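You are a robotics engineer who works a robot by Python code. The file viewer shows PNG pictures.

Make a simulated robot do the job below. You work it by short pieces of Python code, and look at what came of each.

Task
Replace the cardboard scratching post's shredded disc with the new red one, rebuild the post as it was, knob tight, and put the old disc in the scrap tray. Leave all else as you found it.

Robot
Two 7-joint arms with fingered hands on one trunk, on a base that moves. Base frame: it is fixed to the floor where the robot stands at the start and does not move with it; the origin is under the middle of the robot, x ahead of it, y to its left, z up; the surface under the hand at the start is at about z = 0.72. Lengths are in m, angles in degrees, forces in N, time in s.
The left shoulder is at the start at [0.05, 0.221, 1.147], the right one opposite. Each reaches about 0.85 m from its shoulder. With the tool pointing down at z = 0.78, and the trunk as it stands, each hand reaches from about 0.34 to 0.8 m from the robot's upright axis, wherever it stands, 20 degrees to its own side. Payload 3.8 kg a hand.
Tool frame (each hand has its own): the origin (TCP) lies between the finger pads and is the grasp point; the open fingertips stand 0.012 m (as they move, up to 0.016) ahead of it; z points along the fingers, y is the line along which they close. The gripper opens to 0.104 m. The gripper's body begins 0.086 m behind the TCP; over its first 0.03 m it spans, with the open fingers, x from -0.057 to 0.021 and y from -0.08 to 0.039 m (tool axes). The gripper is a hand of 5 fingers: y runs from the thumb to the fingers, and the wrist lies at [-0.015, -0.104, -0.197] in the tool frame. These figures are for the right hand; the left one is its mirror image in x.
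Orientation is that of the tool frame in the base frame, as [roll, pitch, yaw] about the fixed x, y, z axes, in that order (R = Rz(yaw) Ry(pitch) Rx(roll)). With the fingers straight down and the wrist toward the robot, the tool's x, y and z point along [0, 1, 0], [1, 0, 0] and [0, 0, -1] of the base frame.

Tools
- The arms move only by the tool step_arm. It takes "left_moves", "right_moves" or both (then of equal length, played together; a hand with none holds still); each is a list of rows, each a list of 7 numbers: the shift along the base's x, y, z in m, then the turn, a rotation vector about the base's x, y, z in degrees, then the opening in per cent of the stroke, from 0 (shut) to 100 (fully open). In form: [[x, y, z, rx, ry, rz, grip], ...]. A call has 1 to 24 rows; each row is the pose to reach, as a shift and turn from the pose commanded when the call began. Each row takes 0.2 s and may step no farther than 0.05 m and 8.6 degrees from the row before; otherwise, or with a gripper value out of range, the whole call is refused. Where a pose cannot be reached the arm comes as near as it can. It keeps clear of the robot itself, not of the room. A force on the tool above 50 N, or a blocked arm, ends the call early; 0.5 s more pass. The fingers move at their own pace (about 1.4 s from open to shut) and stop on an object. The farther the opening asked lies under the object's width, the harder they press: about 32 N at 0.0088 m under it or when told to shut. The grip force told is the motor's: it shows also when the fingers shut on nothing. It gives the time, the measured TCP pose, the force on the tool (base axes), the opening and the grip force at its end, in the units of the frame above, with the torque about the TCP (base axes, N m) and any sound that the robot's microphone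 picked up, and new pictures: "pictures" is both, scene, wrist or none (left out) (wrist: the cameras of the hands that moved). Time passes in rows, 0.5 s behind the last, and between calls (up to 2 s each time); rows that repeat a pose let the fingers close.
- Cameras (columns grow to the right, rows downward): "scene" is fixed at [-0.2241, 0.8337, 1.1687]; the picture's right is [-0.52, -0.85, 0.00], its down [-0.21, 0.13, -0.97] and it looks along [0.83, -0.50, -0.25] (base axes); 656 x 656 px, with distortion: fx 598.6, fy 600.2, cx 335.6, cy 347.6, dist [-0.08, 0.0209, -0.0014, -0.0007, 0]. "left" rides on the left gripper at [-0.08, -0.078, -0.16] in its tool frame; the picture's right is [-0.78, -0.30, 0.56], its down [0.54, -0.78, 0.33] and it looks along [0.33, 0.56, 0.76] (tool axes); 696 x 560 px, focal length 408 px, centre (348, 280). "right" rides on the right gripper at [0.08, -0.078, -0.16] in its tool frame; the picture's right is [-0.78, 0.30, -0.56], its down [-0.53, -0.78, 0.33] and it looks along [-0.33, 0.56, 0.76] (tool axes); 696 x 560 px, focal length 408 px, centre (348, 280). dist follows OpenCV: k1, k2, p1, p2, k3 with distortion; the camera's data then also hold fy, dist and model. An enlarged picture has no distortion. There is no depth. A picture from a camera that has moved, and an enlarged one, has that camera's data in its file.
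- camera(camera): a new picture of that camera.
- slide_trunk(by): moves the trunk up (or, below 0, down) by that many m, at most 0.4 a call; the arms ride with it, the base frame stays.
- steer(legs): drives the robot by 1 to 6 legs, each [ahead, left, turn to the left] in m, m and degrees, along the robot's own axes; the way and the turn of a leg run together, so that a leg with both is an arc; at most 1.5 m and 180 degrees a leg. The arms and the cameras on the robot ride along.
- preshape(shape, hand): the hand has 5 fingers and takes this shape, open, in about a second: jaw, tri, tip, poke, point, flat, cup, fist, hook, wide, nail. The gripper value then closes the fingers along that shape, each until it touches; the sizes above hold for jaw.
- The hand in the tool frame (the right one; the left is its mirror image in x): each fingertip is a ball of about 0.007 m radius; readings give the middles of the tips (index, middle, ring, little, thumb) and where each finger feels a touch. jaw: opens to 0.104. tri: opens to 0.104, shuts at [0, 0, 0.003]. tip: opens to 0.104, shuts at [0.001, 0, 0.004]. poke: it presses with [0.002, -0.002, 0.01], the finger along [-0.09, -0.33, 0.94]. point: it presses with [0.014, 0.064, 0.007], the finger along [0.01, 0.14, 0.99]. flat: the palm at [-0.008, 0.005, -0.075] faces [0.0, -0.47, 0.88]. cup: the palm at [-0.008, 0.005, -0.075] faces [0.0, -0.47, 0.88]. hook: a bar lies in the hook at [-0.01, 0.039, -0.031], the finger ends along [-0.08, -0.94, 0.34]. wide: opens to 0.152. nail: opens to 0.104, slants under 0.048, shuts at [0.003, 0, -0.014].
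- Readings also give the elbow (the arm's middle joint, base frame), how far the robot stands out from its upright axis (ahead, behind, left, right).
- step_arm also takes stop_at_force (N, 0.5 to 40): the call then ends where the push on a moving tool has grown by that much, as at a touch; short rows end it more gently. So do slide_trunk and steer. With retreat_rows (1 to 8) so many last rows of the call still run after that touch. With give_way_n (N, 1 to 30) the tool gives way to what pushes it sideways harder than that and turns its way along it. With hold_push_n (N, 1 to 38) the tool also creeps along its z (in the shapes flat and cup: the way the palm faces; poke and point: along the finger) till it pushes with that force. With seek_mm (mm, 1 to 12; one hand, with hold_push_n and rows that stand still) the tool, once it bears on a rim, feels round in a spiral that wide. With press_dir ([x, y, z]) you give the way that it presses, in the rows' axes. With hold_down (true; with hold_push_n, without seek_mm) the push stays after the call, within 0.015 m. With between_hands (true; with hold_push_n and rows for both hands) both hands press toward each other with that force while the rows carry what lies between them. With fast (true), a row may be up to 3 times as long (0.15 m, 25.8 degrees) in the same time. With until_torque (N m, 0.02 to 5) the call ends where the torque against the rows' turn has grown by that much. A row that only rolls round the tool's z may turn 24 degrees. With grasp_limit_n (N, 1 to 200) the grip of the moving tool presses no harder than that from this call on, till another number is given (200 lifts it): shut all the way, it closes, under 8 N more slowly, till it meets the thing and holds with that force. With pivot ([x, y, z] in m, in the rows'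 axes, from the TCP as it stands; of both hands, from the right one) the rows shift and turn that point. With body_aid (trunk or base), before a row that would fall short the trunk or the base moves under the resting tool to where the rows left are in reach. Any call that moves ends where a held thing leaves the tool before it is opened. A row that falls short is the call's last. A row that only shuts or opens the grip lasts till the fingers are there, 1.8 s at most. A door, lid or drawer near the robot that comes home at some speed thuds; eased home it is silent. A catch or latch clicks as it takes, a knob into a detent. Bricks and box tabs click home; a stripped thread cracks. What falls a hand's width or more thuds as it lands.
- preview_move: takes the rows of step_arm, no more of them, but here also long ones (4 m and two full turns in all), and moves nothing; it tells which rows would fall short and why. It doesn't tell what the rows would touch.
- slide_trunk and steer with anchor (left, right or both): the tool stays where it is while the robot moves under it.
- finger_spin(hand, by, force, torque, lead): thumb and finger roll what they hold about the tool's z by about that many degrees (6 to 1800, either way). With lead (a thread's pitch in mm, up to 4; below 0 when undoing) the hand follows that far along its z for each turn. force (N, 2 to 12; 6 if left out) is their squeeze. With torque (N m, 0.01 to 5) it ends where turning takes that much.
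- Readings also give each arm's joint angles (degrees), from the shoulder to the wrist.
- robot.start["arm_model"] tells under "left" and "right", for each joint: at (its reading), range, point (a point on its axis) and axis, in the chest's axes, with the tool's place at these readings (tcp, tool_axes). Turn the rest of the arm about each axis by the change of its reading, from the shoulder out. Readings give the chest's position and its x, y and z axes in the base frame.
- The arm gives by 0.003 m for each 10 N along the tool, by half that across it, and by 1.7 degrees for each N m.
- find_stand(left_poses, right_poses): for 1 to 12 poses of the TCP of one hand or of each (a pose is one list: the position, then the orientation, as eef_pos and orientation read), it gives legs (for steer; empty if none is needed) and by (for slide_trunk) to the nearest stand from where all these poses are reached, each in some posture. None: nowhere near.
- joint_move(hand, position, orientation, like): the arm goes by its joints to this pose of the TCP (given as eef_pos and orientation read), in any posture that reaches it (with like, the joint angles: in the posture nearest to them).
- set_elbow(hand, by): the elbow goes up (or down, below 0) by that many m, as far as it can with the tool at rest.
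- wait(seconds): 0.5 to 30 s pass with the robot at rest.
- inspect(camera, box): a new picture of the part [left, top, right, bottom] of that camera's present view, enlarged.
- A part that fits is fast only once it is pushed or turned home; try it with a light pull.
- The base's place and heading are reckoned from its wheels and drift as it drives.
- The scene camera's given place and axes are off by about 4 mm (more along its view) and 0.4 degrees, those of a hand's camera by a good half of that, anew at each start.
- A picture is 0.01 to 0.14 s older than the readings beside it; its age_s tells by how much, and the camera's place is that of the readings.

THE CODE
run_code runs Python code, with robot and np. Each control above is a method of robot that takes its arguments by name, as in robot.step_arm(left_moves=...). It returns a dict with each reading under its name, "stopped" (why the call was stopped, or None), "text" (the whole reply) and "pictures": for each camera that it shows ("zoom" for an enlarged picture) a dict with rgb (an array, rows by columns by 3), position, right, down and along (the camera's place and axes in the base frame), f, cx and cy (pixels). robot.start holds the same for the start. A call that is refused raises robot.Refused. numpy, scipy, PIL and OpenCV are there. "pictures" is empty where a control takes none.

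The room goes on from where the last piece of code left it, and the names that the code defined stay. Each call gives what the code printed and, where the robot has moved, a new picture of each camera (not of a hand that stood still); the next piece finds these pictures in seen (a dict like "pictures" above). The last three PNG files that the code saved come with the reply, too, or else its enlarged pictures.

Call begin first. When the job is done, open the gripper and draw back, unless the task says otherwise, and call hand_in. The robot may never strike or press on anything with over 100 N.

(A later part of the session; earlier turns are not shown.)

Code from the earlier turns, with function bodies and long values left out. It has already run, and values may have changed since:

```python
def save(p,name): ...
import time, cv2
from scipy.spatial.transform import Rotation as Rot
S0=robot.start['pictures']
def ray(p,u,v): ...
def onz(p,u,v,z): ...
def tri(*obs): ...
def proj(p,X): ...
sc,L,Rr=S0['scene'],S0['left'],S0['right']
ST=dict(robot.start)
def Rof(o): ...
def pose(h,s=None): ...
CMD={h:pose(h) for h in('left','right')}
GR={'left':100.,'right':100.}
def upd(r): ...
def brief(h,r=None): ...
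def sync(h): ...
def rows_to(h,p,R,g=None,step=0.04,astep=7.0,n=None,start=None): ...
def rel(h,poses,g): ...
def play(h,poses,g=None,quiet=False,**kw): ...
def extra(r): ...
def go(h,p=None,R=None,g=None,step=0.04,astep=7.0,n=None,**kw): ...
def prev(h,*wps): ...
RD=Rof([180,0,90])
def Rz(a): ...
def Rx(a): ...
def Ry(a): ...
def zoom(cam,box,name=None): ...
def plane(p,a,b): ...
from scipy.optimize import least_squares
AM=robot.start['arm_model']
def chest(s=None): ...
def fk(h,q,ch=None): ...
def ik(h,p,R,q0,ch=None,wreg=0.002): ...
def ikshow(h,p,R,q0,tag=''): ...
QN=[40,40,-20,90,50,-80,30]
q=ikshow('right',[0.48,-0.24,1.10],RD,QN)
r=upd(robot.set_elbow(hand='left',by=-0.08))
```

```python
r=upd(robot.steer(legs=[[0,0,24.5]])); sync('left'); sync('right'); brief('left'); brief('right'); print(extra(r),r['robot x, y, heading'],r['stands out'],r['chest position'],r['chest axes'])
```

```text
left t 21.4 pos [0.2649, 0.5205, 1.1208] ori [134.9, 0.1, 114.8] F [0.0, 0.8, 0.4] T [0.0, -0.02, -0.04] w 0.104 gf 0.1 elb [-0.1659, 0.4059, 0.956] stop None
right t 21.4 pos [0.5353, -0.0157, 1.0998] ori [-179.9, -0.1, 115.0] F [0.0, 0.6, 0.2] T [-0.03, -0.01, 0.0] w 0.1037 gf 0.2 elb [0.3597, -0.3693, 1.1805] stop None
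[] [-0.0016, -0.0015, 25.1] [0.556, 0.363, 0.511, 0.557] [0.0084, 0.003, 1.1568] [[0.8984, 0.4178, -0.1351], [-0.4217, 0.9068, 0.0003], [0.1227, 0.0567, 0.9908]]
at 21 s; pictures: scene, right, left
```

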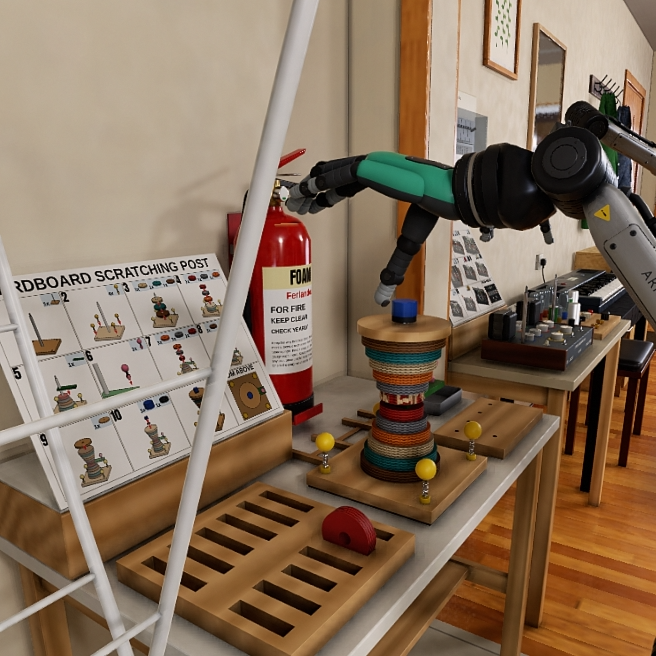

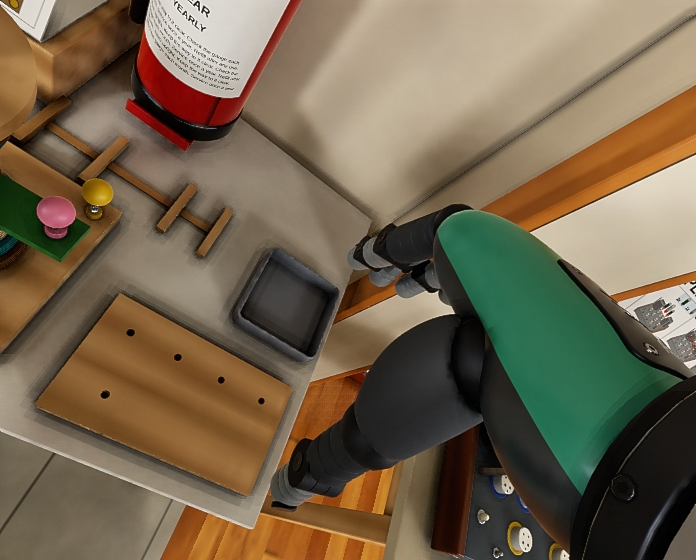

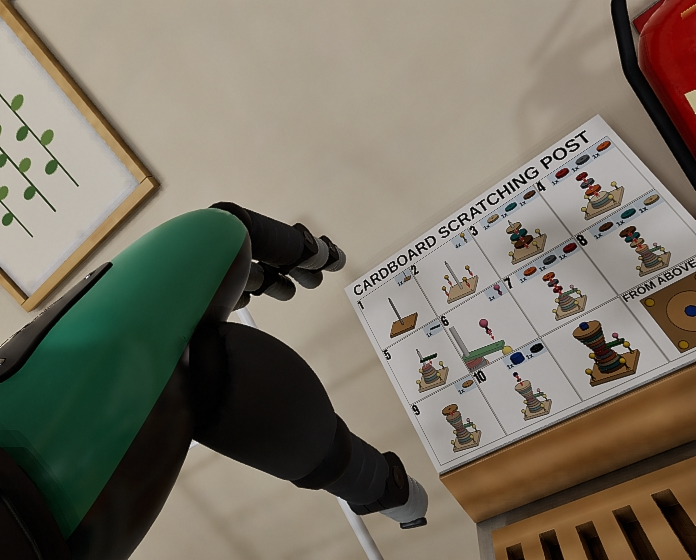

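```python
TR=Rz(25)
def W(u,v,z): return TR.apply([u,v,z])
def U(p): return TR.inv().apply(p)
PR1=seen['right']
def shape(h,s):
    r=upd(robot.preshape(shape=s,hand=h)); GR[h]=100.; return r
def grip(h,g,n=1,quiet=True,**kw):
    r=play(h,[CMD[h]]*n,g,quiet=quiet,**kw); return r
TIPS={}
for s in('wide','tri','tip','jaw'):
    shape('right',s)
    for g in(100,85,70,55,40,25):
        r=grip('right',g,2)
        TIPS[s,g]=np.array(r['right_fingertips'])
        print(s,g,r['right_grip_width'],(np.array(r['right_fingertips'])*1000).round().astype(int).tolist())
grip('right',100,2)
```

```text
wide 100 0.1515 [[6, 83, -14], [-11, 82, -13], [-28, 84, -17], [-45, 76, -36], [1, -83, -15]]
wide 85 0.1297 [[6, 68, -3], [-11, 70, -4], [-27, 72, -8], [-43, 68, -28], [1, -68, -4]]
wide 70 0.1072 [[6, 60, 2], [-11, 60, 4], [-27, 60, 0], [-42, 56, -19], [0, -60, 1]]
wide 55 0.0843 [[6, 49, 4], [-11, 49, 5], [-27, 50, 0], [-41, 46, -14], [-1, -48, 3]]
wide 40 0.0606 [[6, 37, 4], [-12, 37, 5], [-27, 38, 0], [-41, 37, -12], [0, -38, 3]]
wide 25 0.0391 [[5, 26, 4], [-11, 28, 5], [-27, 26, 0], [-43, 30, -12], [0, -27, 3]]
tri 100 0.0982 [[9, 59, 3], [-8, 59, 5], [-25, -8, -55], [-38, -8, -61], [0, -61, 1]]
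tri 85 0.0883 [[10, 51, 3], [-8, 53, 4], [-25, -8, -55], [-35, -8, -62], [0, -53, 3]]
tri 70 0.0729 [[8, 43, 4], [-9, 42, 4], [-25, -7, -56], [-35, -8, -62], [0, -44, 3]]
tri 55 0.0576 [[8, 36, 4], [-9, 35, 4], [-25, -7, -56], [-35, -8, -62], [0, -35, 2]]
tri 40 0.0408 [[8, 29, 4], [-9, 28, 4], [-25, -7, -55], [-35, -8, -62], [0, -27, 3]]
tri 25 0.0251 [[9, 20, 4], [-9, 20, 4], [-25, -7, -56], [-35, -8, -62], [0, -21, 3]]
tip 100 0.0989 [[2, 58, 3], [-9, -4, -47], [-25, -7, -56], [-35, -8, -62], [0, -60, 2]]
tip 85 0.0888 [[0, 51, 4], [-9, -4, -47], [-25, -7, -56], [-35, -8, -62], [0, -52, 3]]
tip 70 0.075 [[1, 42, 4], [-9, -4, -47], [-25, -7, -56], [-36, -8, -61], [0, -44, 3]]
tip 55 0.0577 [[1, 34, 4], [-10, -4, -48], [-25, -7, -55], [-37, -8, -61], [0, -36, 3]]
tip 40 0.039 [[0, 27, 4], [-10, -4, -48], [-25, -7, -55], [-37, -8, -62], [0, -27, 3]]
tip 25 0.0238 [[0, 19, 4], [-9, -3, -47], [-25, -7, -55], [-36, -8, -62], [0, -20, 4]]
jaw 100 0.0951 [[6, 59, 2], [-12, 59, 3], [-28, 60, 1], [-43, 57, -20], [-1, -58, 2]]
jaw 85 0.0867 [[5, 51, 4], [-10, 51, 4], [-28, 53, 1], [-44, 53, -16], [0, -52, 3]]
jaw 70 0.0726 [[6, 43, 3], [-11, 44, 4], [-28, 44, 1], [-44, 46, -13], [0, -44, 3]]
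jaw 55 0.056 [[7, 35, 4], [-11, 35, 4], [-27, 37, 0], [-43, 37, -12], [0, -36, 3]]
jaw 40 0.0421 [[5, 28, 4], [-11, 28, 4], [-28, 29, 1], [-43, 30, -12], [-1, -29, 3]]
jaw 25 0.0272 [[6, 20, 4], [-11, 20, 3], [-28, 19, 1], [-43, 23, -12], [0, -21, 4]]
at 60 s; pictures: scene, right
```

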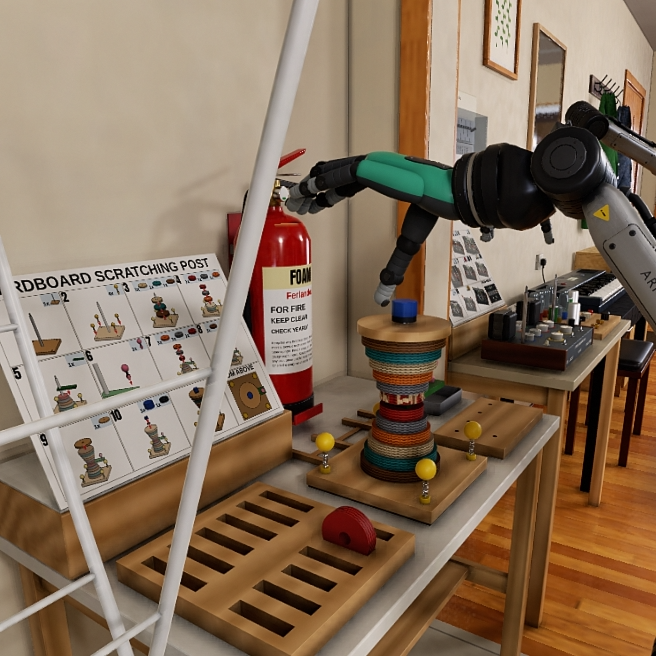

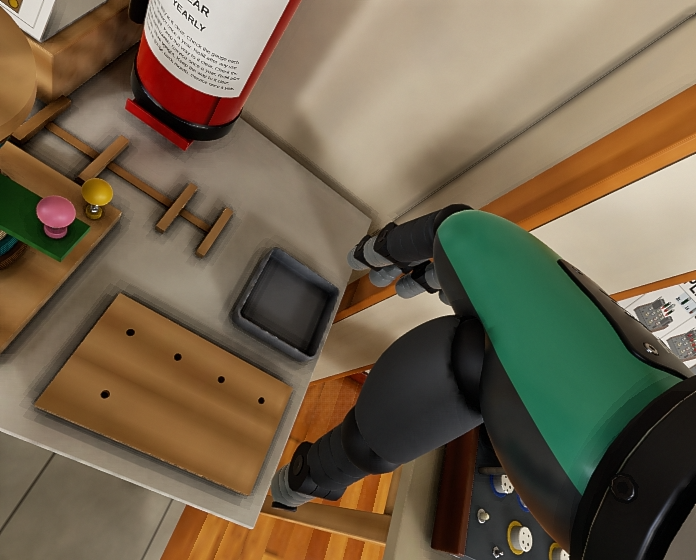

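```python
RT=TR*RD
def camtool(h,pic,s):
    p,R=pose(h,s); Ri=R.inv()
    return dict(position=Ri.apply(pic['position']-p),right=Ri.apply(pic['right']),down=Ri.apply(pic['down']),along=Ri.apply(pic['along']))
CT={h:camtool(h,S0[h],robot.start) for h in('left','right')}
print(CT)
def campose(h,p,R):
    c=CT[h]; return dict(position=np.array(p)+R.apply(c['position']),right=R.apply(c['right']),down=R.apply(c['down']),along=R.apply(c['along']),f=408.4,cx=348.,cy=280.)
P0=np.array([0.496,0.268]); print(U([*P0,0]))
def test(h,p,R,tag=''):
    c=campose(h,p,R)
    print(tag,'cam',U(c['position']),proj(c,np.array([[*P0,1.01],[*P0,0.87],[*P0,0.745]])).round().tolist())
    ikshow(h,p,R,ST[h+'_joint angles'],'   ')
for p,R in[(W(0.50,-0.12,1.08),Rz(30)*RT),(W(0.55,-0.15,1.05),Rz(70)*RT),(W(0.52,-0.15,0.98),Rz(70)*TR*Ry(-30)*RD),(W(0.42,-0.08,1.0),Rz(30)*TR*Ry(-30)*RD)]:
    test('right',p,R)
for p,R in[(W(0.50,0.20,1.08),Rz(-30)*RT),(W(0.55,0.22,1.05),Rz(-70)*RT),(W(0.52,0.22,0.98),Rz(-70)*TR*Ry(-30)*RD),(W(0.45,0.2,1.0),Rz(-30)*TR*Ry(-30)*RD)]:
    test('left',p,R)
```

```text
{'left': {'position': array([-0.0815, -0.077 , -0.1596]), 'right': array([-0.7774, -0.2954,  0.5553]), 'down': array([ 0.5336, -0.7772,  0.3336]), 'along': array([0.3331, 0.5556, 0.7617])}, 'right': {'position': array([ 0.0797, -0.0781, -0.1603]), 'right': array([-0.7767,  0.2969, -0.5556]), 'down': array([-0.5341, -0.7779,  0.331 ]), 'along': array([-0.3339,  0.5538,  0.7628])}}
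[0.5628 0.0333 0.    ]
 cam [ 0.3925 -0.09    1.2403] [[229.0, 139.0], [180.0, 226.0], [155.0, 271.0]]
    [104.  55. -76. 113.  83. -74.  31.] err 0.0000 0.0 elb [ 0.4  -0.3   1.18] wr [0.46 0.01 1.28]
 cam [ 0.4484 -0.1961  1.2103] [[330.0, 123.0], [258.0, 210.0], [218.0, 257.0]]
    [ 93.  48. -67.  87. 105. -77. -31.] err 0.0000 0.0 elb [ 0.42 -0.27  1.14] wr [ 0.59 -0.01  1.25]
 cam [ 0.3946 -0.2616  1.0798] [[340.0, 167.0], [248.0, 282.0], [186.0, 361.0]]
    [ 48.  59. -36. 101. 117. -54. -53.] err 0.0001 0.0 elb [ 0.35 -0.35  1.04] wr [ 0.57 -0.1   1.1 ]
 cam [ 0.2522 -0.0849  1.0998] [[321.0, 185.0], [232.0, 298.0], [171.0, 375.0]]
    [ 97.  74. -92. 142.  46. -39.  54.] err 0.0107 10.7 elb [ 0.35 -0.38  1.15] wr [ 0.36 -0.05  1.14]
 cam [0.3926 0.1679 1.2396] [[475.0, 126.0], [522.0, 217.0], [546.0, 264.0]]
    [-26. 119.  46. 113. 106. -52.  15.] err 0.0000 0.0 elb [-0.06  0.49  1.27] wr [0.27 0.42 1.28]
 cam [0.4471 0.2645 1.2096] [[364.0, 123.0], [437.0, 210.0], [476.0, 257.0]]
    [-48. 127.  57.  84. 139. -63. -52.] err 0.0000 0.0 elb [0.01 0.49 1.25] wr [0.34 0.52 1.25]
 cam [0.3933 0.3298 1.0797] [[356.0, 168.0], [447.0, 283.0], [509.0, 361.0]]
    [ 34.  49.  -9.  95. 109. -73. -56.] err 0.0000 0.0 elb [-0.04  0.47  0.99] wr [0.26 0.56 1.1 ]
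 cam [0.2824 0.2027 1.0997] [[437.0, 139.0], [522.0, 265.0], [579.0, 350.0]]
    [ -6.  52.  17. 142.  59. -51.   6.] err 0.0000 0.0 elb [-0.16  0.43  0.98] wr [0.14 0.4  1.12]
at 60 s; pictures: none, as the robot has not moved
```

```python
VIEWS={}
def look(cam,X,half,name=None,key=None):
    base=robot.camera(camera=cam)['pictures'][cam]
    u,v=proj(base,np.array(X))[0]
    H,Wd=base['rgb'].shape[:2]
    hx=half; hy=half*H/Wd
    u=np.clip(u,hx,Wd-hx); v=np.clip(v,hy,H-hy)
    z=zoom(cam,[u-hx,v-hy,u+hx,v+hy],name)
    if key: VIEWS[key]=z; VIEWS[key+'_full']=base
    return z
r=go('right',W(0.50,-0.12,1.08),Rz(30)*RT)
r=go('left',W(0.45,0.24,1.05),Rz(-30)*TR*Ry(-30)*RD)
look('right',[*P0,0.92],150,'a.png','r1')
look('left',[*P0,0.89],150,'b.png','l1')
```

```text
right joints allow a turn about the tool's z of: [170.0, -150.0]
right t 63.3 pos [0.5058, 0.1015, 1.0819] ori [-180.0, 0.3, 144.8] F [-0.5, 0.2, 0.4] T [-0.02, 0.01, 0.0] w 0.0972 gf 0.0 elb [0.4056, -0.3002, 1.179] stop None
left joints allow a turn about the tool's z of: [200.0, -10.0]
left t 65.0 pos [0.3068, 0.4068, 1.0495] ori [150.3, -0.2, 85.1] F [0.0, 0.5, 0.3] T [0.04, -0.02, -0.03] w 0.104 gf 0.2 elb [-0.159, 0.4436, 0.9967] stop None
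at 66 s; pictures: scene, right, left, a.png, b.png
```

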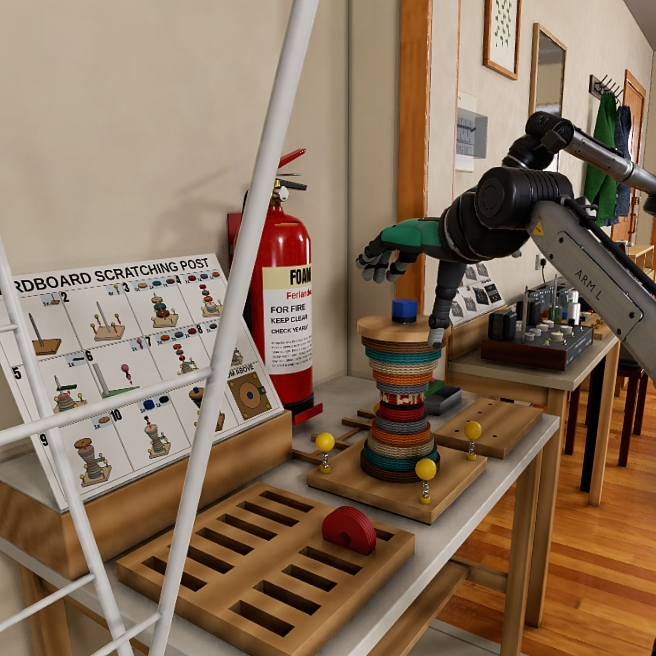

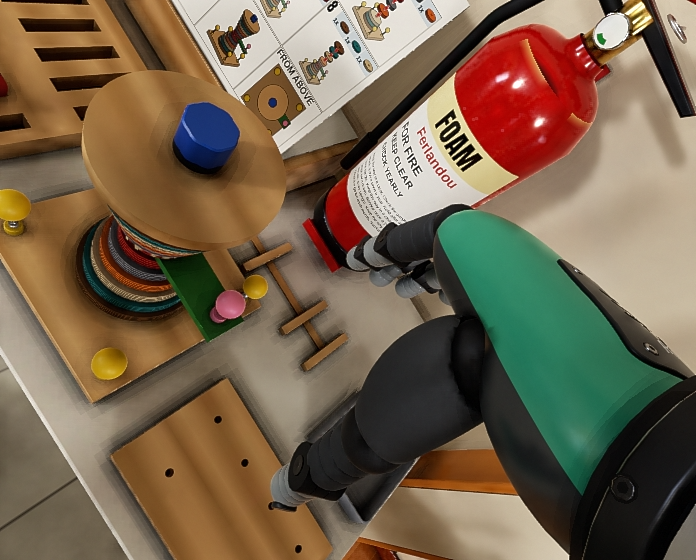

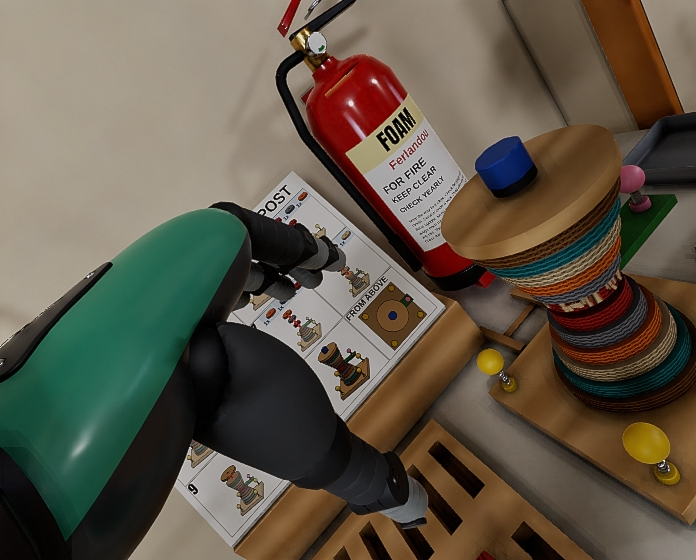

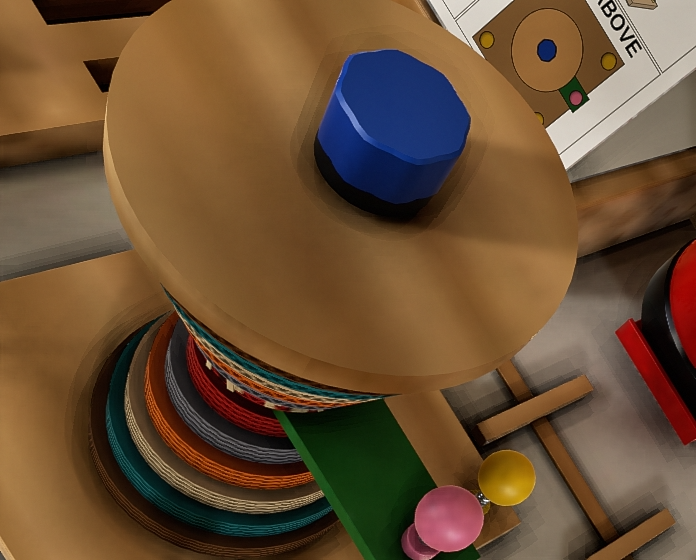

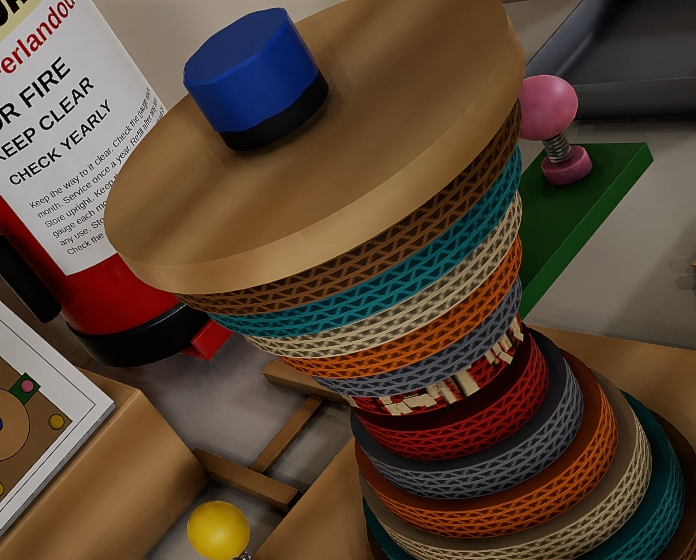

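```python
r1,l1,r1f,l1f=VIEWS['r1'],VIEWS['l1'],VIEWS['r1_full'],VIEWS['l1_full']
def pt(tag,*o):
    x,e=tri(*o); print(tag,x,'uvz',U(x),e); return x
pt('knob top',(r1,404,105),(l1,236,46))
pt('pink',(r1,449,519),(l1,547,107))
pt('ball FL',(r1f,12,205),(l1f,646,442))
pt('green tip near top',(r1f,210,340),(l1f,675,196))
r=go('right',W(0.52,-0.17,1.0),Rz(70)*TR*Ry(-30)*RD)
r=go('left',W(0.50,0.20,1.10),Rz(-30)*RT)
look('right',[*P0,0.89],150,'a.png','r2')
look('left',[*P0,0.92],150,'b.png','l2')
```

```text
knob top [0.487  0.2722 1.016 ] uvz [0.5564 0.0409 1.016 ] [0.0001, 0.0001]
pink [0.5281 0.1793 0.8975] uvz [ 0.5544 -0.0606  0.8975] [0.0025, 0.0025]
ball FL [0.3716 0.3171 0.7906] uvz [0.4708 0.1303 0.7906] [0.0023, 0.0023]
green tip near top [0.5188 0.1569 0.8603] uvz [ 0.5365 -0.0771  0.8603] [0.002, 0.002]
right joints allow a turn about the tool's z of: [30.0, -140.0]
right t 70.1 pos [0.5455, 0.0654, 1.0014] ori [149.7, 0.2, -175.4] F [1.1, -0.7, 0.4] T [-0.02, -0.01, 0.0] w 0.0972 gf 0.1 elb [0.3547, -0.3707, 1.1038] stop None
left joints allow a turn about the tool's z of: [140.0, -170.0]
left t 72.1 pos [0.3696, 0.3924, 1.0987] ori [-179.9, -0.1, 84.9] F [-0.1, 0.4, 0.0] T [0.02, -0.04, 0.0] w 0.104 gf 0.1 elb [0.0228, 0.5024, 1.0942] stop None
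at 73 s; pictures: scene, right, left, a.png, b.png
```

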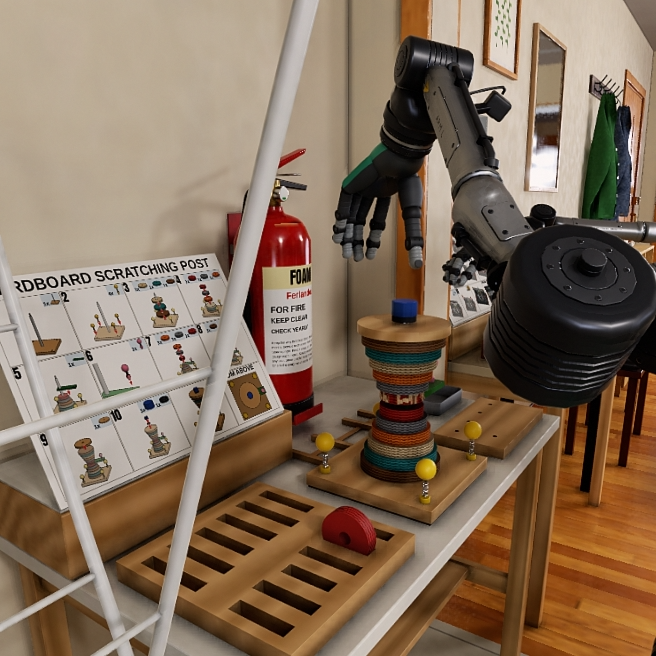

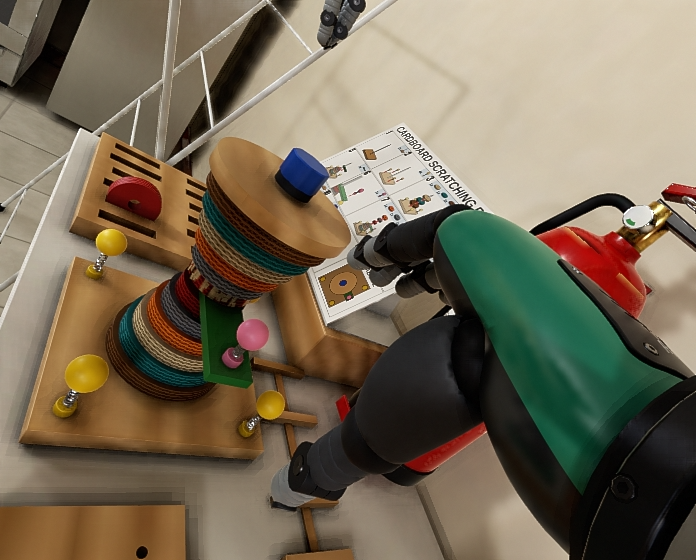

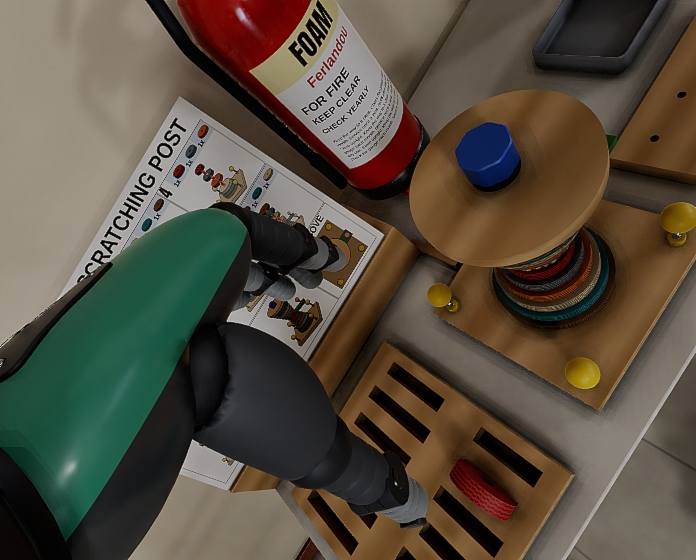

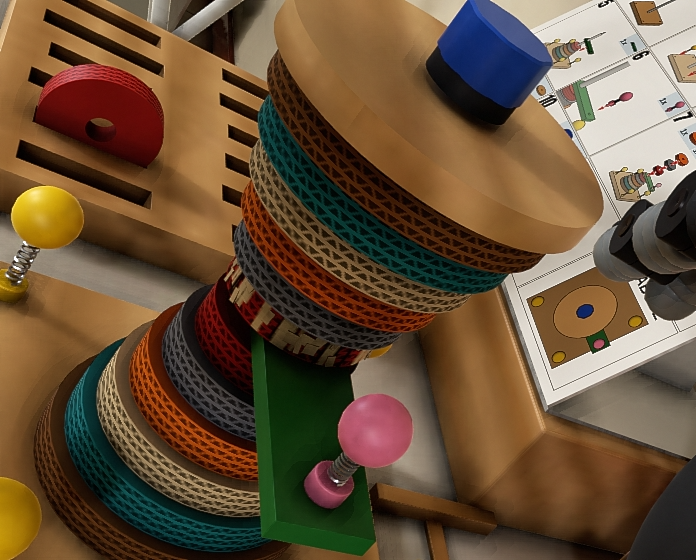

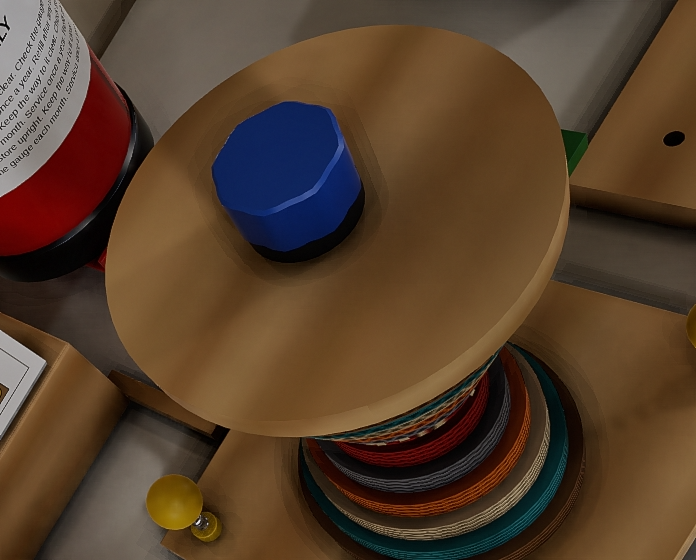

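```python
r2f,l2f=VIEWS['r2_full'],VIEWS['l2_full']
FEAT={}
FEAT['FL']=pt('FL',(r1f,12,205),(l1f,646,442),(r2f,111,242),(l2f,582,373))
FEAT['FR']=pt('FR',(r1f,109,363),(r2f,87,373),(l2f,679,217))
FEAT['BL']=pt('BL',(l1f,490,362),(l2f,439,295),(sc,325,441))
FEAT['BR']=pt('BR',(r1f,255,287),(r2f,270,405),(PR1,97,191))
FEAT['PK']=pt('PK',(r1f,230,305),(r2f,252,335),(PR1,56,212))
FEAT['h1']=pt('h1',(r1f,218,420),(PR1,130,332),(r2f,142,552),(l2f,654,138))
FEAT['h2']=pt('h2',(r1f,245,463),(PR1,178,357),(l2f,671,96))
FEAT['h4']=pt('h4',(r1f,298,549),(PR1,261,401))
FEAT['h5']=pt('h5',(r1f,169,472),(PR1,105,395))
def rays(p,uv):
    uv=np.asarray(uv,float)
    d=((uv[:,0]-p['cx'])/p['f'])[:,None]*p['right']+((uv[:,1]-p['cy'])/p['f'])[:,None]*p['down']+p['along']
    return d/np.linalg.norm(d,axis=1)[:,None]
rng=np.random.default_rng(0)
def detect(cam,base,name):
    X=FEAT[name]; u,v=proj(base,X)[0]; H,Wd=base['rgb'].shape[:2]
    dist=np.linalg.norm(X-base['position'])
    if (X-base['position'])@base['along']<0.05: return None
    rad=0.013 if name[0]!='h' else 0.004
    rp=rad/dist*base['f']
    if not(rp*1.6<u<Wd-rp*1.6 and rp*1.6<v<H-rp*1.6): return None
    hx=58;hy=hx*H/Wd
    uc=np.clip(u,hx,Wd-hx);vc=np.clip(v,hy,H-hy)
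    z=zoom(cam,[uc-hx,vc-hy,uc+hx,vc+hy])
    im=np.asarray(z['rgb']).astype('uint8'); hsv=cv2.cvtColor(im,cv2.COLOR_RGB2HSV).astype(int)
    u,v=proj(z,X)[0]; rp=rad/dist*z['f']
    if name=='PK': m=(hsv[...,0]>155)&(hsv[...,0]<178)&(hsv[...,1]>50)&(hsv[...,1]<200)&(hsv[...,2]>50)
    elif name[0]=='h': m=hsv[...,2]<45
    else: m=(hsv[...,0]>=19)&(hsv[...,0]<32)&(hsv[...,1]>170)&(hsv[...,2]>50)
    m=cv2.morphologyEx(m.astype('uint8'),cv2.MORPH_OPEN,np.ones((3,3),'uint8'))
    cs,_=cv2.findContours(m,cv2.RETR_EXTERNAL,cv2.CHAIN_APPROX_NONE)
    cs=[c for c in cs if cv2.contourArea(c)>0.3*np.pi*rp*rp and cv2.pointPolygonTest(c,(float(u),float(v)),True)>-rp*(0.3 if name[0]!='h' else 2)]
    if not cs: return None
    c=max(cs,key=cv2.contourArea)[:,0,:].astype(float)+0.5
    if name[0]=='h':
        if cv2.contourArea(c.astype('float32'))>2.5*np.pi*rp*rp: return None
        e=cv2.fitEllipse(c.astype('float32')); d=rays(z,[e[0]])[0]; return d,0
    D=rays(z,c); best=None
    for _ in range(300):
        i=rng.choice(len(D),3,replace=False)
        nn=np.cross(D[i[1]]-D[i[0]],D[i[2]]-D[i[0]]); 
        if np.linalg.norm(nn)<1e-12: continue
        nn/=np.linalg.norm(nn); nn*=np.sign(nn@D[0]); a=np.arccos(np.clip(D@nn,-1,1)); a0=a[i[0]]
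        if abs(a0*dist/rad-1)>0.2: continue
        inl=np.abs(a-a0)*z['f']<1.5
        if best is None or inl.sum()>best.sum(): best=inl
    if best is None or best.sum()<0.55*2*np.pi*rp*0.9: return None
    Q=D[best]; nn=np.linalg.svd(Q-Q.mean(0))[2][2]; nn*=np.sign(nn@Q[0])
    return nn,float(np.arccos((Q@nn).mean()))
OBS=[]
def collect(cam):
    base=robot.camera(camera=cam)['pictures'][cam]; out=[]
    for nme in FEAT:
        d=detect(cam,base,nme)
        if d is None: continue
        Cm=np.array([base['right'],base['down'],base['along']])
        OBS.append(dict(cam=cam,name=nme,dc=Cm@d[0],ang=d[1],pos=np.array(base['position']),C=Cm,t=ST['t']))
        x=FEAT[nme]-base['position']; out.append((nme,round(float(np.linalg.norm(x-d[0]*(x@d[0])))*1000,1),round(np.sin(d[1])*np.linalg.norm(x)*1000,1)))
    print(cam,out)
collect('left');collect('right');collect('scene')
```

```text
FL [0.37   0.3168 0.7945] uvz [0.4692 0.1307 0.7945] [0.0033, 0.0025, 0.0018, 0.0016]
FR [0.4438 0.1565 0.7996] uvz [ 0.4684 -0.0457  0.7996] [0.0013, 0.0005, 0.0016]
BL [0.5316 0.3924 0.7929] uvz [0.6476 0.131  0.7929] [0.0018, 0.0009, 0.0026]
BR [0.6025 0.231  0.7964] uvz [ 0.6437 -0.0453  0.7964] [0.0007, 0.0004, 0.0009]
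PK [0.529  0.1812 0.8973] uvz [ 0.556  -0.0594  0.8973] [0.0004, 0.0003, 0.0003]
h1 [0.5552 0.0866 0.7465] uvz [ 0.5398 -0.1562  0.7465] [0.0005, 0.0011, 0.0007, 0.0005]
h2 [0.5842 0.0344 0.742 ] uvz [ 0.544  -0.2157  0.742 ] [0.0023, 0.0031, 0.0054]
h4 [ 0.6281 -0.0729  0.7478] uvz [ 0.5385 -0.3316  0.7478] [0.0006, 0.0006]
h5 [0.4998 0.0449 0.7399] uvz [ 0.472  -0.1705  0.7399] [0.0009, 0.0009]
left [('FL', 1.9, np.float64(14.9)), ('FR', 2.1, np.float64(14.7)), ('BL', 1.1, np.float64(14.9)), ('h1', 1.1, np.float64(0.0)), ('h2', 5.3, np.float64(0.0))]
right [('FL', 2.1, np.float64(14.4)), ('FR', 1.2, np.float64(14.5)), ('BR', 0.5, np.float64(14.5)), ('PK', 0.6, np.float64(12.4)), ('h1', 1.8, np.float64(0.0))]
scene [('FL', 5.3, np.float64(14.5)), ('FR', 7.7, np.float64(14.0)), ('BL', 1.7, np.float64(14.4)), ('h1', 9.5, np.float64(0.0)), ('h5', 3.5, np.float64(0.0))]
at 80 s; pictures: 097_zoom.png, 098_zoom.png, 099_zoom.png
```

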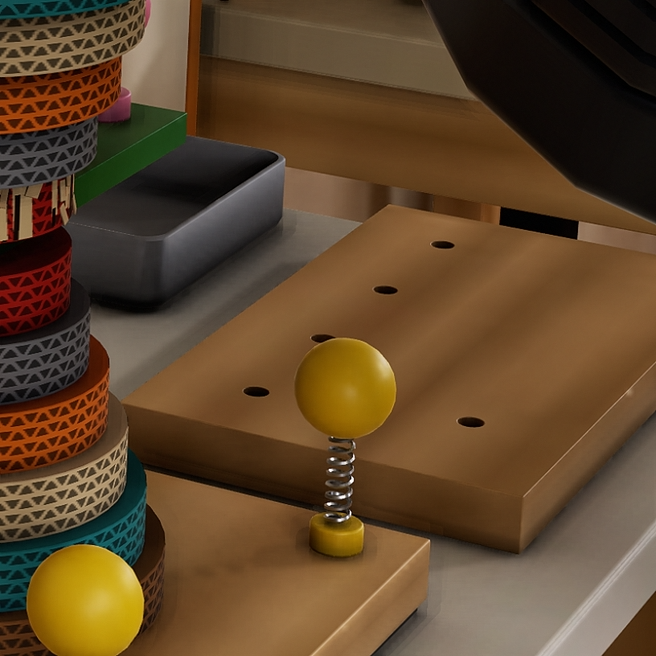

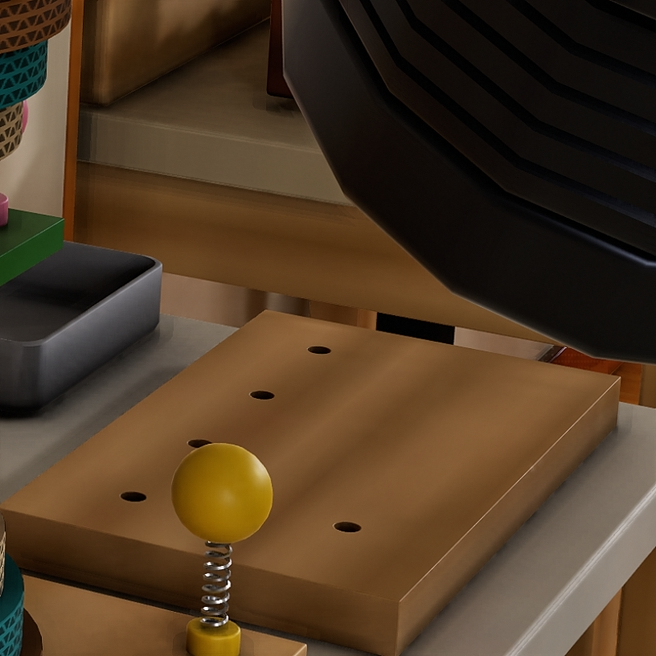

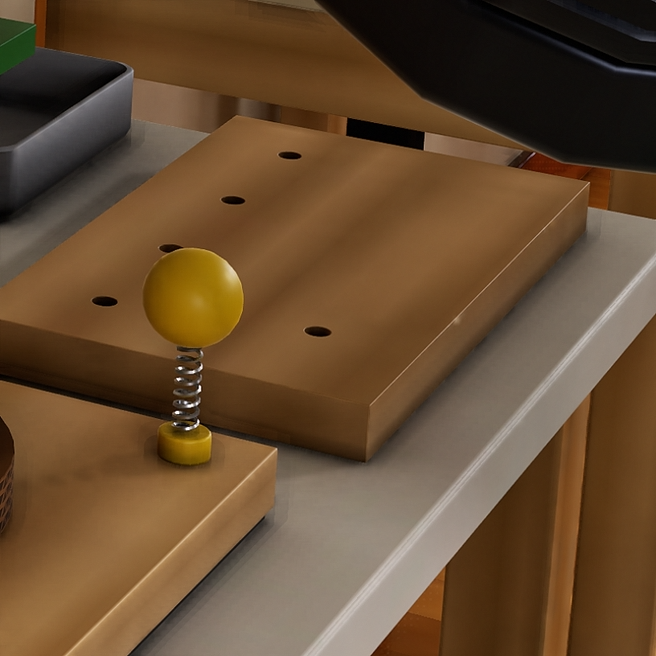

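```python
def hand_pts(h,p,R,wide=False):
    s=1 if h=='right' else -1
    y=0.094 if wide else 0.074
    P=[[x*s,yy,z] for x in(0.024,-0.058) for yy in(y,-y,0) for z in(0.011,-0.06,-0.129)]+[[-0.015*s,-0.104,-0.197],[0.08*s,-0.078,-0.16],[0.11*s,-0.078,-0.16]]
    return np.array(p)+R.apply(P)
def clear_post(h,wps):
    st=CMD[h]; m=9
    for p,R in wps:
        for pp,RR in rows_to(h,p,R,start=st):
            Q=hand_pts(h,pp,RR); dr=np.linalg.norm(Q[:,:2]-[0.487,0.272],axis=1)-0.075; dz=Q[:,2]-1.02
            m=min(m,np.maximum(dr,dz).min())
        st=(np.array(p),R)
    return m
RV=[(W(0.52,-0.22,0.95),Rz(70)*RT),(W(0.50,-0.24,0.92),Rz(20)*RT),(W(0.52,-0.18,0.98),Rz(-10)*RT),(W(0.45,-0.14,1.02),Rz(45)*TR*Rx(15)*RD),(W(0.58,-0.16,1.06),Rz(80)*RT),(W(0.48,-0.10,1.08),Rz(20)*RT)]
print(clear_post('right',RV))
for p,R in RV:
    r=go('right',p,R,quiet=True); collect('right')
brief('right')
r=go('right',W(0.48,-0.22,1.08),Rz(20)*RT,quiet=True); collect('right')
```

```text
0.0352592529231841
right [('FL', 2.6, np.float64(14.6)), ('FR', 3.2, np.float64(14.5)), ('BR', 2.7, np.float64(14.7)), ('PK', 2.1, np.float64(12.4)), ('h1', 3.4, np.float64(0.0)), ('h2', 3.1, np.float64(0.0)), ('h5', 2.5, np.float64(0.0))]
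right [('BR', 2.0, np.float64(14.5)), ('PK', 2.0, np.float64(12.4)), ('h1', 1.9, np.float64(0.0)), ('h2', 3.7, np.float64(0.0)), ('h5', 1.4, np.float64(0.0))]
right [('BR', 1.7, np.float64(14.5)), ('PK', 2.0, np.float64(12.5)), ('h1', 2.2, np.float64(0.0)), ('h2', 1.5, np.float64(0.0)), ('h5', 1.8, np.float64(0.0))]
right [('FL', 1.8, np.float64(14.5)), ('FR', 0.4, np.float64(14.5)), ('BR', 0.4, np.float64(14.5)), ('PK', 0.3, np.float64(12.5)), ('h1', 0.8, np.float64(0.0)), ('h5', 1.2, np.float64(0.0))]
right [('FL', 1.2, np.float64(14.6)), ('FR', 1.9, np.float64(14.5)), ('BR', 1.2, np.float64(14.5)), ('h1', 2.2, np.float64(0.0)), ('h2', 2.8, np.float64(0.0)), ('h5', 1.6, np.float64(0.0))]
right [('FR', 1.2, np.float64(14.5)), ('BR', 0.3, np.float64(14.5)), ('h1', 1.5, np.float64(0.0)), ('h2', 3.9, np.float64(0.0)), ('h4', 1.2, np.float64(0.0)), ('h5', 1.7, np.float64(0.0))]
right t 103.0 pos [0.4778, 0.1137, 1.0821] ori [179.7, 0.1, 134.9] F [0.4, 0.4, -0.3] T [0.0, 0.0, -0.01] w 0.0972 gf 0.0 elb [0.4097, -0.2863, 1.181] stop None
right [('FR', 1.0, np.float64(14.5)), ('BR', 1.0, np.float64(14.5)), ('PK', 0.6, np.float64(12.4)), ('h1', 0.7, np.float64(0.0)), ('h2', 2.9, np.float64(0.0)), ('h4', 1.1, np.float64(0.0)), ('h5', 0.7, np.float64(0.0))]
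at 108 s; pictures: scene, right, 163_zoom.png, 164_zoom.png, 165_zoom.png
```

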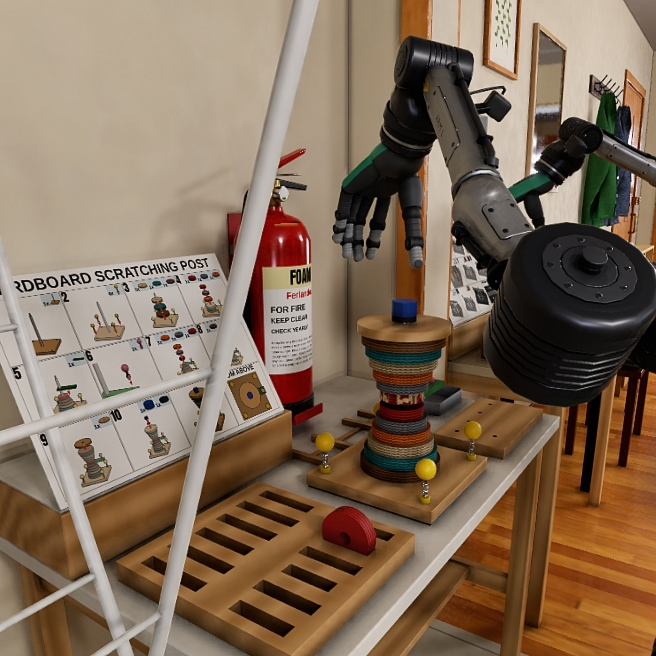

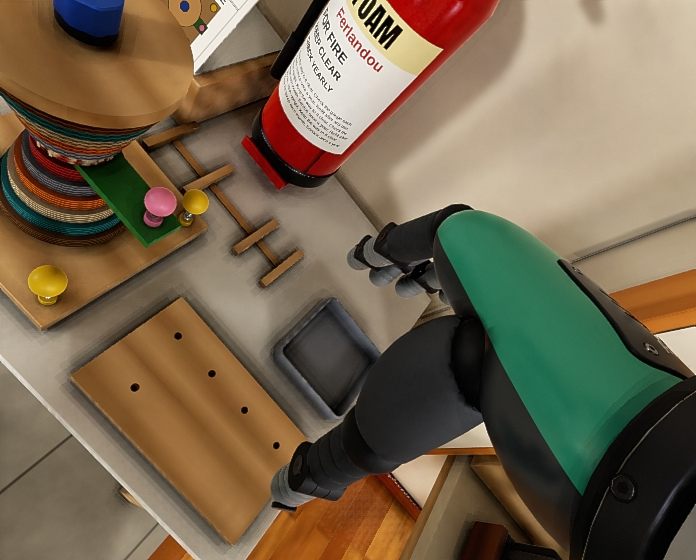

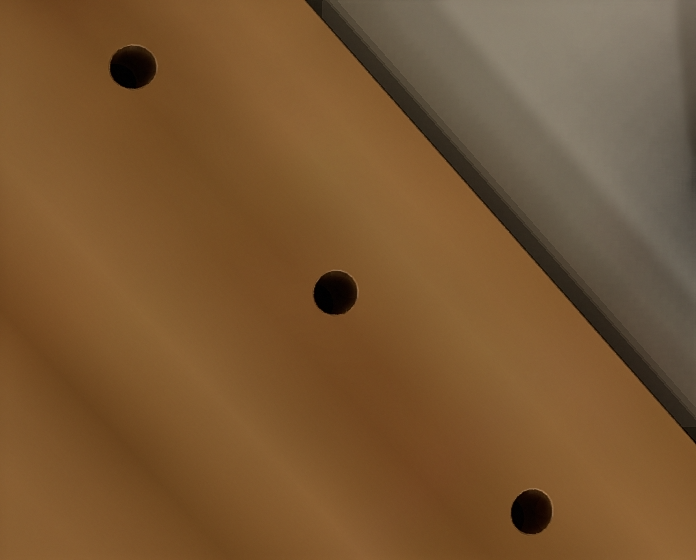

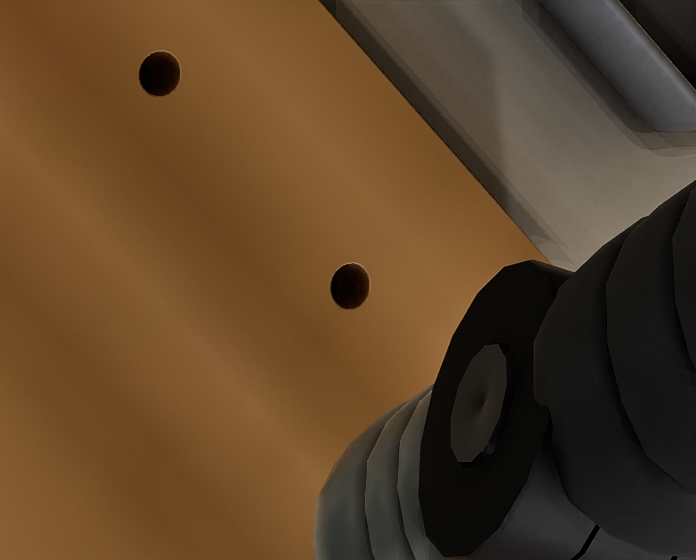

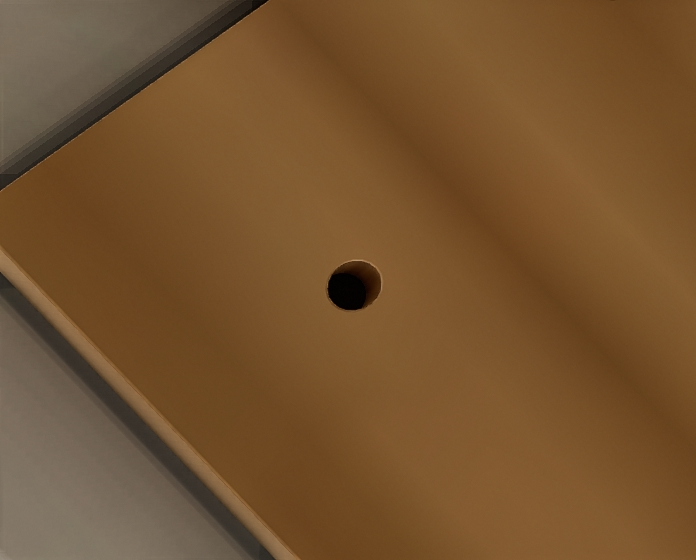

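```python
LV=[(W(0.48,0.12,1.10),Rz(-20)*RT),(W(0.52,0.10,1.10),Rz(-50)*RT),(W(0.55,0.22,1.05),Rz(-60)*RT),(W(0.52,0.25,0.98),Rz(-10)*RT),(W(0.50,0.25,0.95),Rz(-45)*TR*Ry(-25)*RD),(W(0.47,0.22,1.02),Rz(-20)*TR*Ry(-20)*RD)]
c=clear_post('left',LV); print(c)
if c>0.03:
  for p,R in LV:
    r=go('left',p,R,quiet=True); collect('left'); print(U(r['left_elbow']))
brief('left')
```

```text
0.028686373654994338
left t 106.0 pos [0.3695, 0.3926, 1.0986] ori [-179.8, -0.1, 84.9] F [-0.1, 0.0, 0.0] T [-0.03, 0.02, -0.02] w 0.104 gf 0.0 elb [0.0211, 0.5023, 1.0928] stop None
at 108 s; pictures: none, as the robot has not moved
```

```python
LV=[(W(0.48,0.13,1.11),Rz(-20)*RT),(W(0.52,0.11,1.11),Rz(-50)*RT),(W(0.55,0.24,1.07),Rz(-60)*RT),(W(0.52,0.25,0.98),Rz(-10)*RT),(W(0.50,0.26,0.95),Rz(-45)*TR*Ry(-25)*RD),(W(0.47,0.24,1.02),Rz(-20)*TR*Ry(-20)*RD)]
c=clear_post('left',LV); print(c)
if c>0.03:
  for p,R in LV:
    r=go('left',p,R,quiet=True); collect('left'); print(U(r['left_elbow']))
brief('left')
def fit():
    names=list(FEAT); cams=['left','right','scene']
    views=sorted(set((o['cam'],round(o['t'],2)) for o in OBS if o['cam']!='scene'))
    def unpack(x):
        X={n:x[3*i:3*i+3] for i,n in enumerate(names)}; k=3*len(names)
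        Cc={c:x[k+6*i:k+6*i+6] for i,c in enumerate(cams)}; k+=18
        V={v:x[k+6*i:k+6*i+6] for i,v in enumerate(views)}
        return X,Cc,V
    def res(x):
        X,Cc,V=unpack(x); out=[]
        for o in OBS:
            c=Cc[o['cam']].copy()
            if o['cam']!='scene': c=c+V[(o['cam'],round(o['t'],2))]
            xc=o['C']@(X[o['name']]-o['pos'])-c[:3]
            xc=Rot.from_rotvec(c[3:]).inv().apply(xc)
            e=np.cross(xc/np.linalg.norm(xc),o['dc'])
            out+=list(e/(0.0005 if o['name'][0]!='h' else 0.0015))
        for c in cams:
            s=1 if c=='scene' else 0.6
            out+=list(Cc[c][:3]/(0.004*s))+list(Cc[c][3:]/np.radians(0.4*s*(1.5 if c=='scene' else 1)))
        for v in views: out+=list(V[v][:3]/0.0005)+list(V[v][3:]/np.radians(0.12))
        return np.array(out)
    x0=np.r_[np.concatenate([FEAT[n] for n in names]),np.zeros(18+6*len(views))]
    s=least_squares(res,x0,loss='soft_l1',x_scale=0.001)
    X,Cc,V=unpack(s.x); r=res(s.x)
    print('rms',np.sqrt(np.mean(r[:3*len(OBS)]**2)),np.sqrt(np.mean(r[-6*len(views):]**2)))
    for n in names: print(n,X[n],U(X[n]))
    for c in cams: print(c,Cc[c][:3]*1000,np.degrees(Cc[c][3:]))
    return X,Cc
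XF,CAL=fit()
```

```text
0.048609885940693445
left [('FL', 3.4, np.float64(14.9)), ('FR', 3.0, np.float64(14.7)), ('PK', 1.3, np.float64(12.9)), ('h1', 1.9, np.float64(0.0)), ('h2', 3.9, np.float64(0.0))]
[0.2686 0.4063 1.1061]
left [('FL', 3.6, np.float64(14.9)), ('FR', 3.3, np.float64(14.7)), ('BL', 3.1, np.float64(14.9)), ('h1', 2.2, np.float64(0.0)), ('h2', 4.9, np.float64(0.0)), ('h4', 1.2, np.float64(0.0)), ('h5', 3.4, np.float64(0.0))]
[0.2867 0.3775 1.0969]
left [('FL', 2.9, np.float64(14.9)), ('FR', 3.3, np.float64(14.7)), ('BL', 2.2, np.float64(15.0)), ('h4', 0.7, np.float64(0.0)), ('h5', 3.6, np.float64(0.0))]
[0.2515 0.4239 1.0862]
left [('FL', 1.9, np.float64(15.0)), ('BL', 2.2, np.float64(15.0))]
[0.1762 0.4709 1.0622]
left [('FL', 1.8, np.float64(15.1)), ('BL', 1.3, np.float64(15.0)), ('h1', 3.7, np.float64(0.0)), ('h2', 6.2, np.float64(0.0)), ('h4', 3.1, np.float64(0.0))]
[0.082  0.5132 1.138 ]
left [('FL', 3.4, np.float64(15.0)), ('BL', 3.1, np.float64(15.0))]
[0.0614 0.5074 1.2162]
left t 128.4 pos [0.3242, 0.4144, 1.0209] ori [160.1, -0.1, 95.2] F [-0.3, -0.5, 1.3] T [-0.03, -0.03, 0.01] w 0.104 gf 0.0 elb [-0.1588, 0.4858, 1.2162] stop None
rms 0.30269387092038935 0.35826863717561086
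FL [0.3708 0.3185 0.7952] [0.4707 0.132  0.7952]
FR [0.4446 0.1585 0.7947] [ 0.47   -0.0442  0.7947]
BL [0.5306 0.3923 0.7956] [0.6466 0.1313 0.7956]
BR [0.6049 0.2322 0.7948] [ 0.6463 -0.0452  0.7948]
PK [0.5304 0.1822 0.8965] [ 0.5577 -0.059   0.8965]
h1 [0.5581 0.087  0.7389] [ 0.5425 -0.157   0.7389]
h2 [0.5832 0.0325 0.739 ] [ 0.5423 -0.217   0.739 ]
h4 [ 0.6335 -0.0768  0.7388] [ 0.5417 -0.3373  0.7388]
h5 [0.5005 0.044  0.7366] [ 0.4722 -0.1717  0.7366]
left [-0.0799  0.1514  6.4638] [ 0.0873 -0.0219  0.2623]
right [ 0.2198  0.5279 -3.0186] [ 0.1223  0.1507 -0.0237]
scene [ 4.5975 -0.9094 -1.6521] [ 0.0669 -0.1056  0.1384]
at 129 s; pictures: scene, left, 214_zoom.png, 215_zoom.png, 216_zoom.png
```

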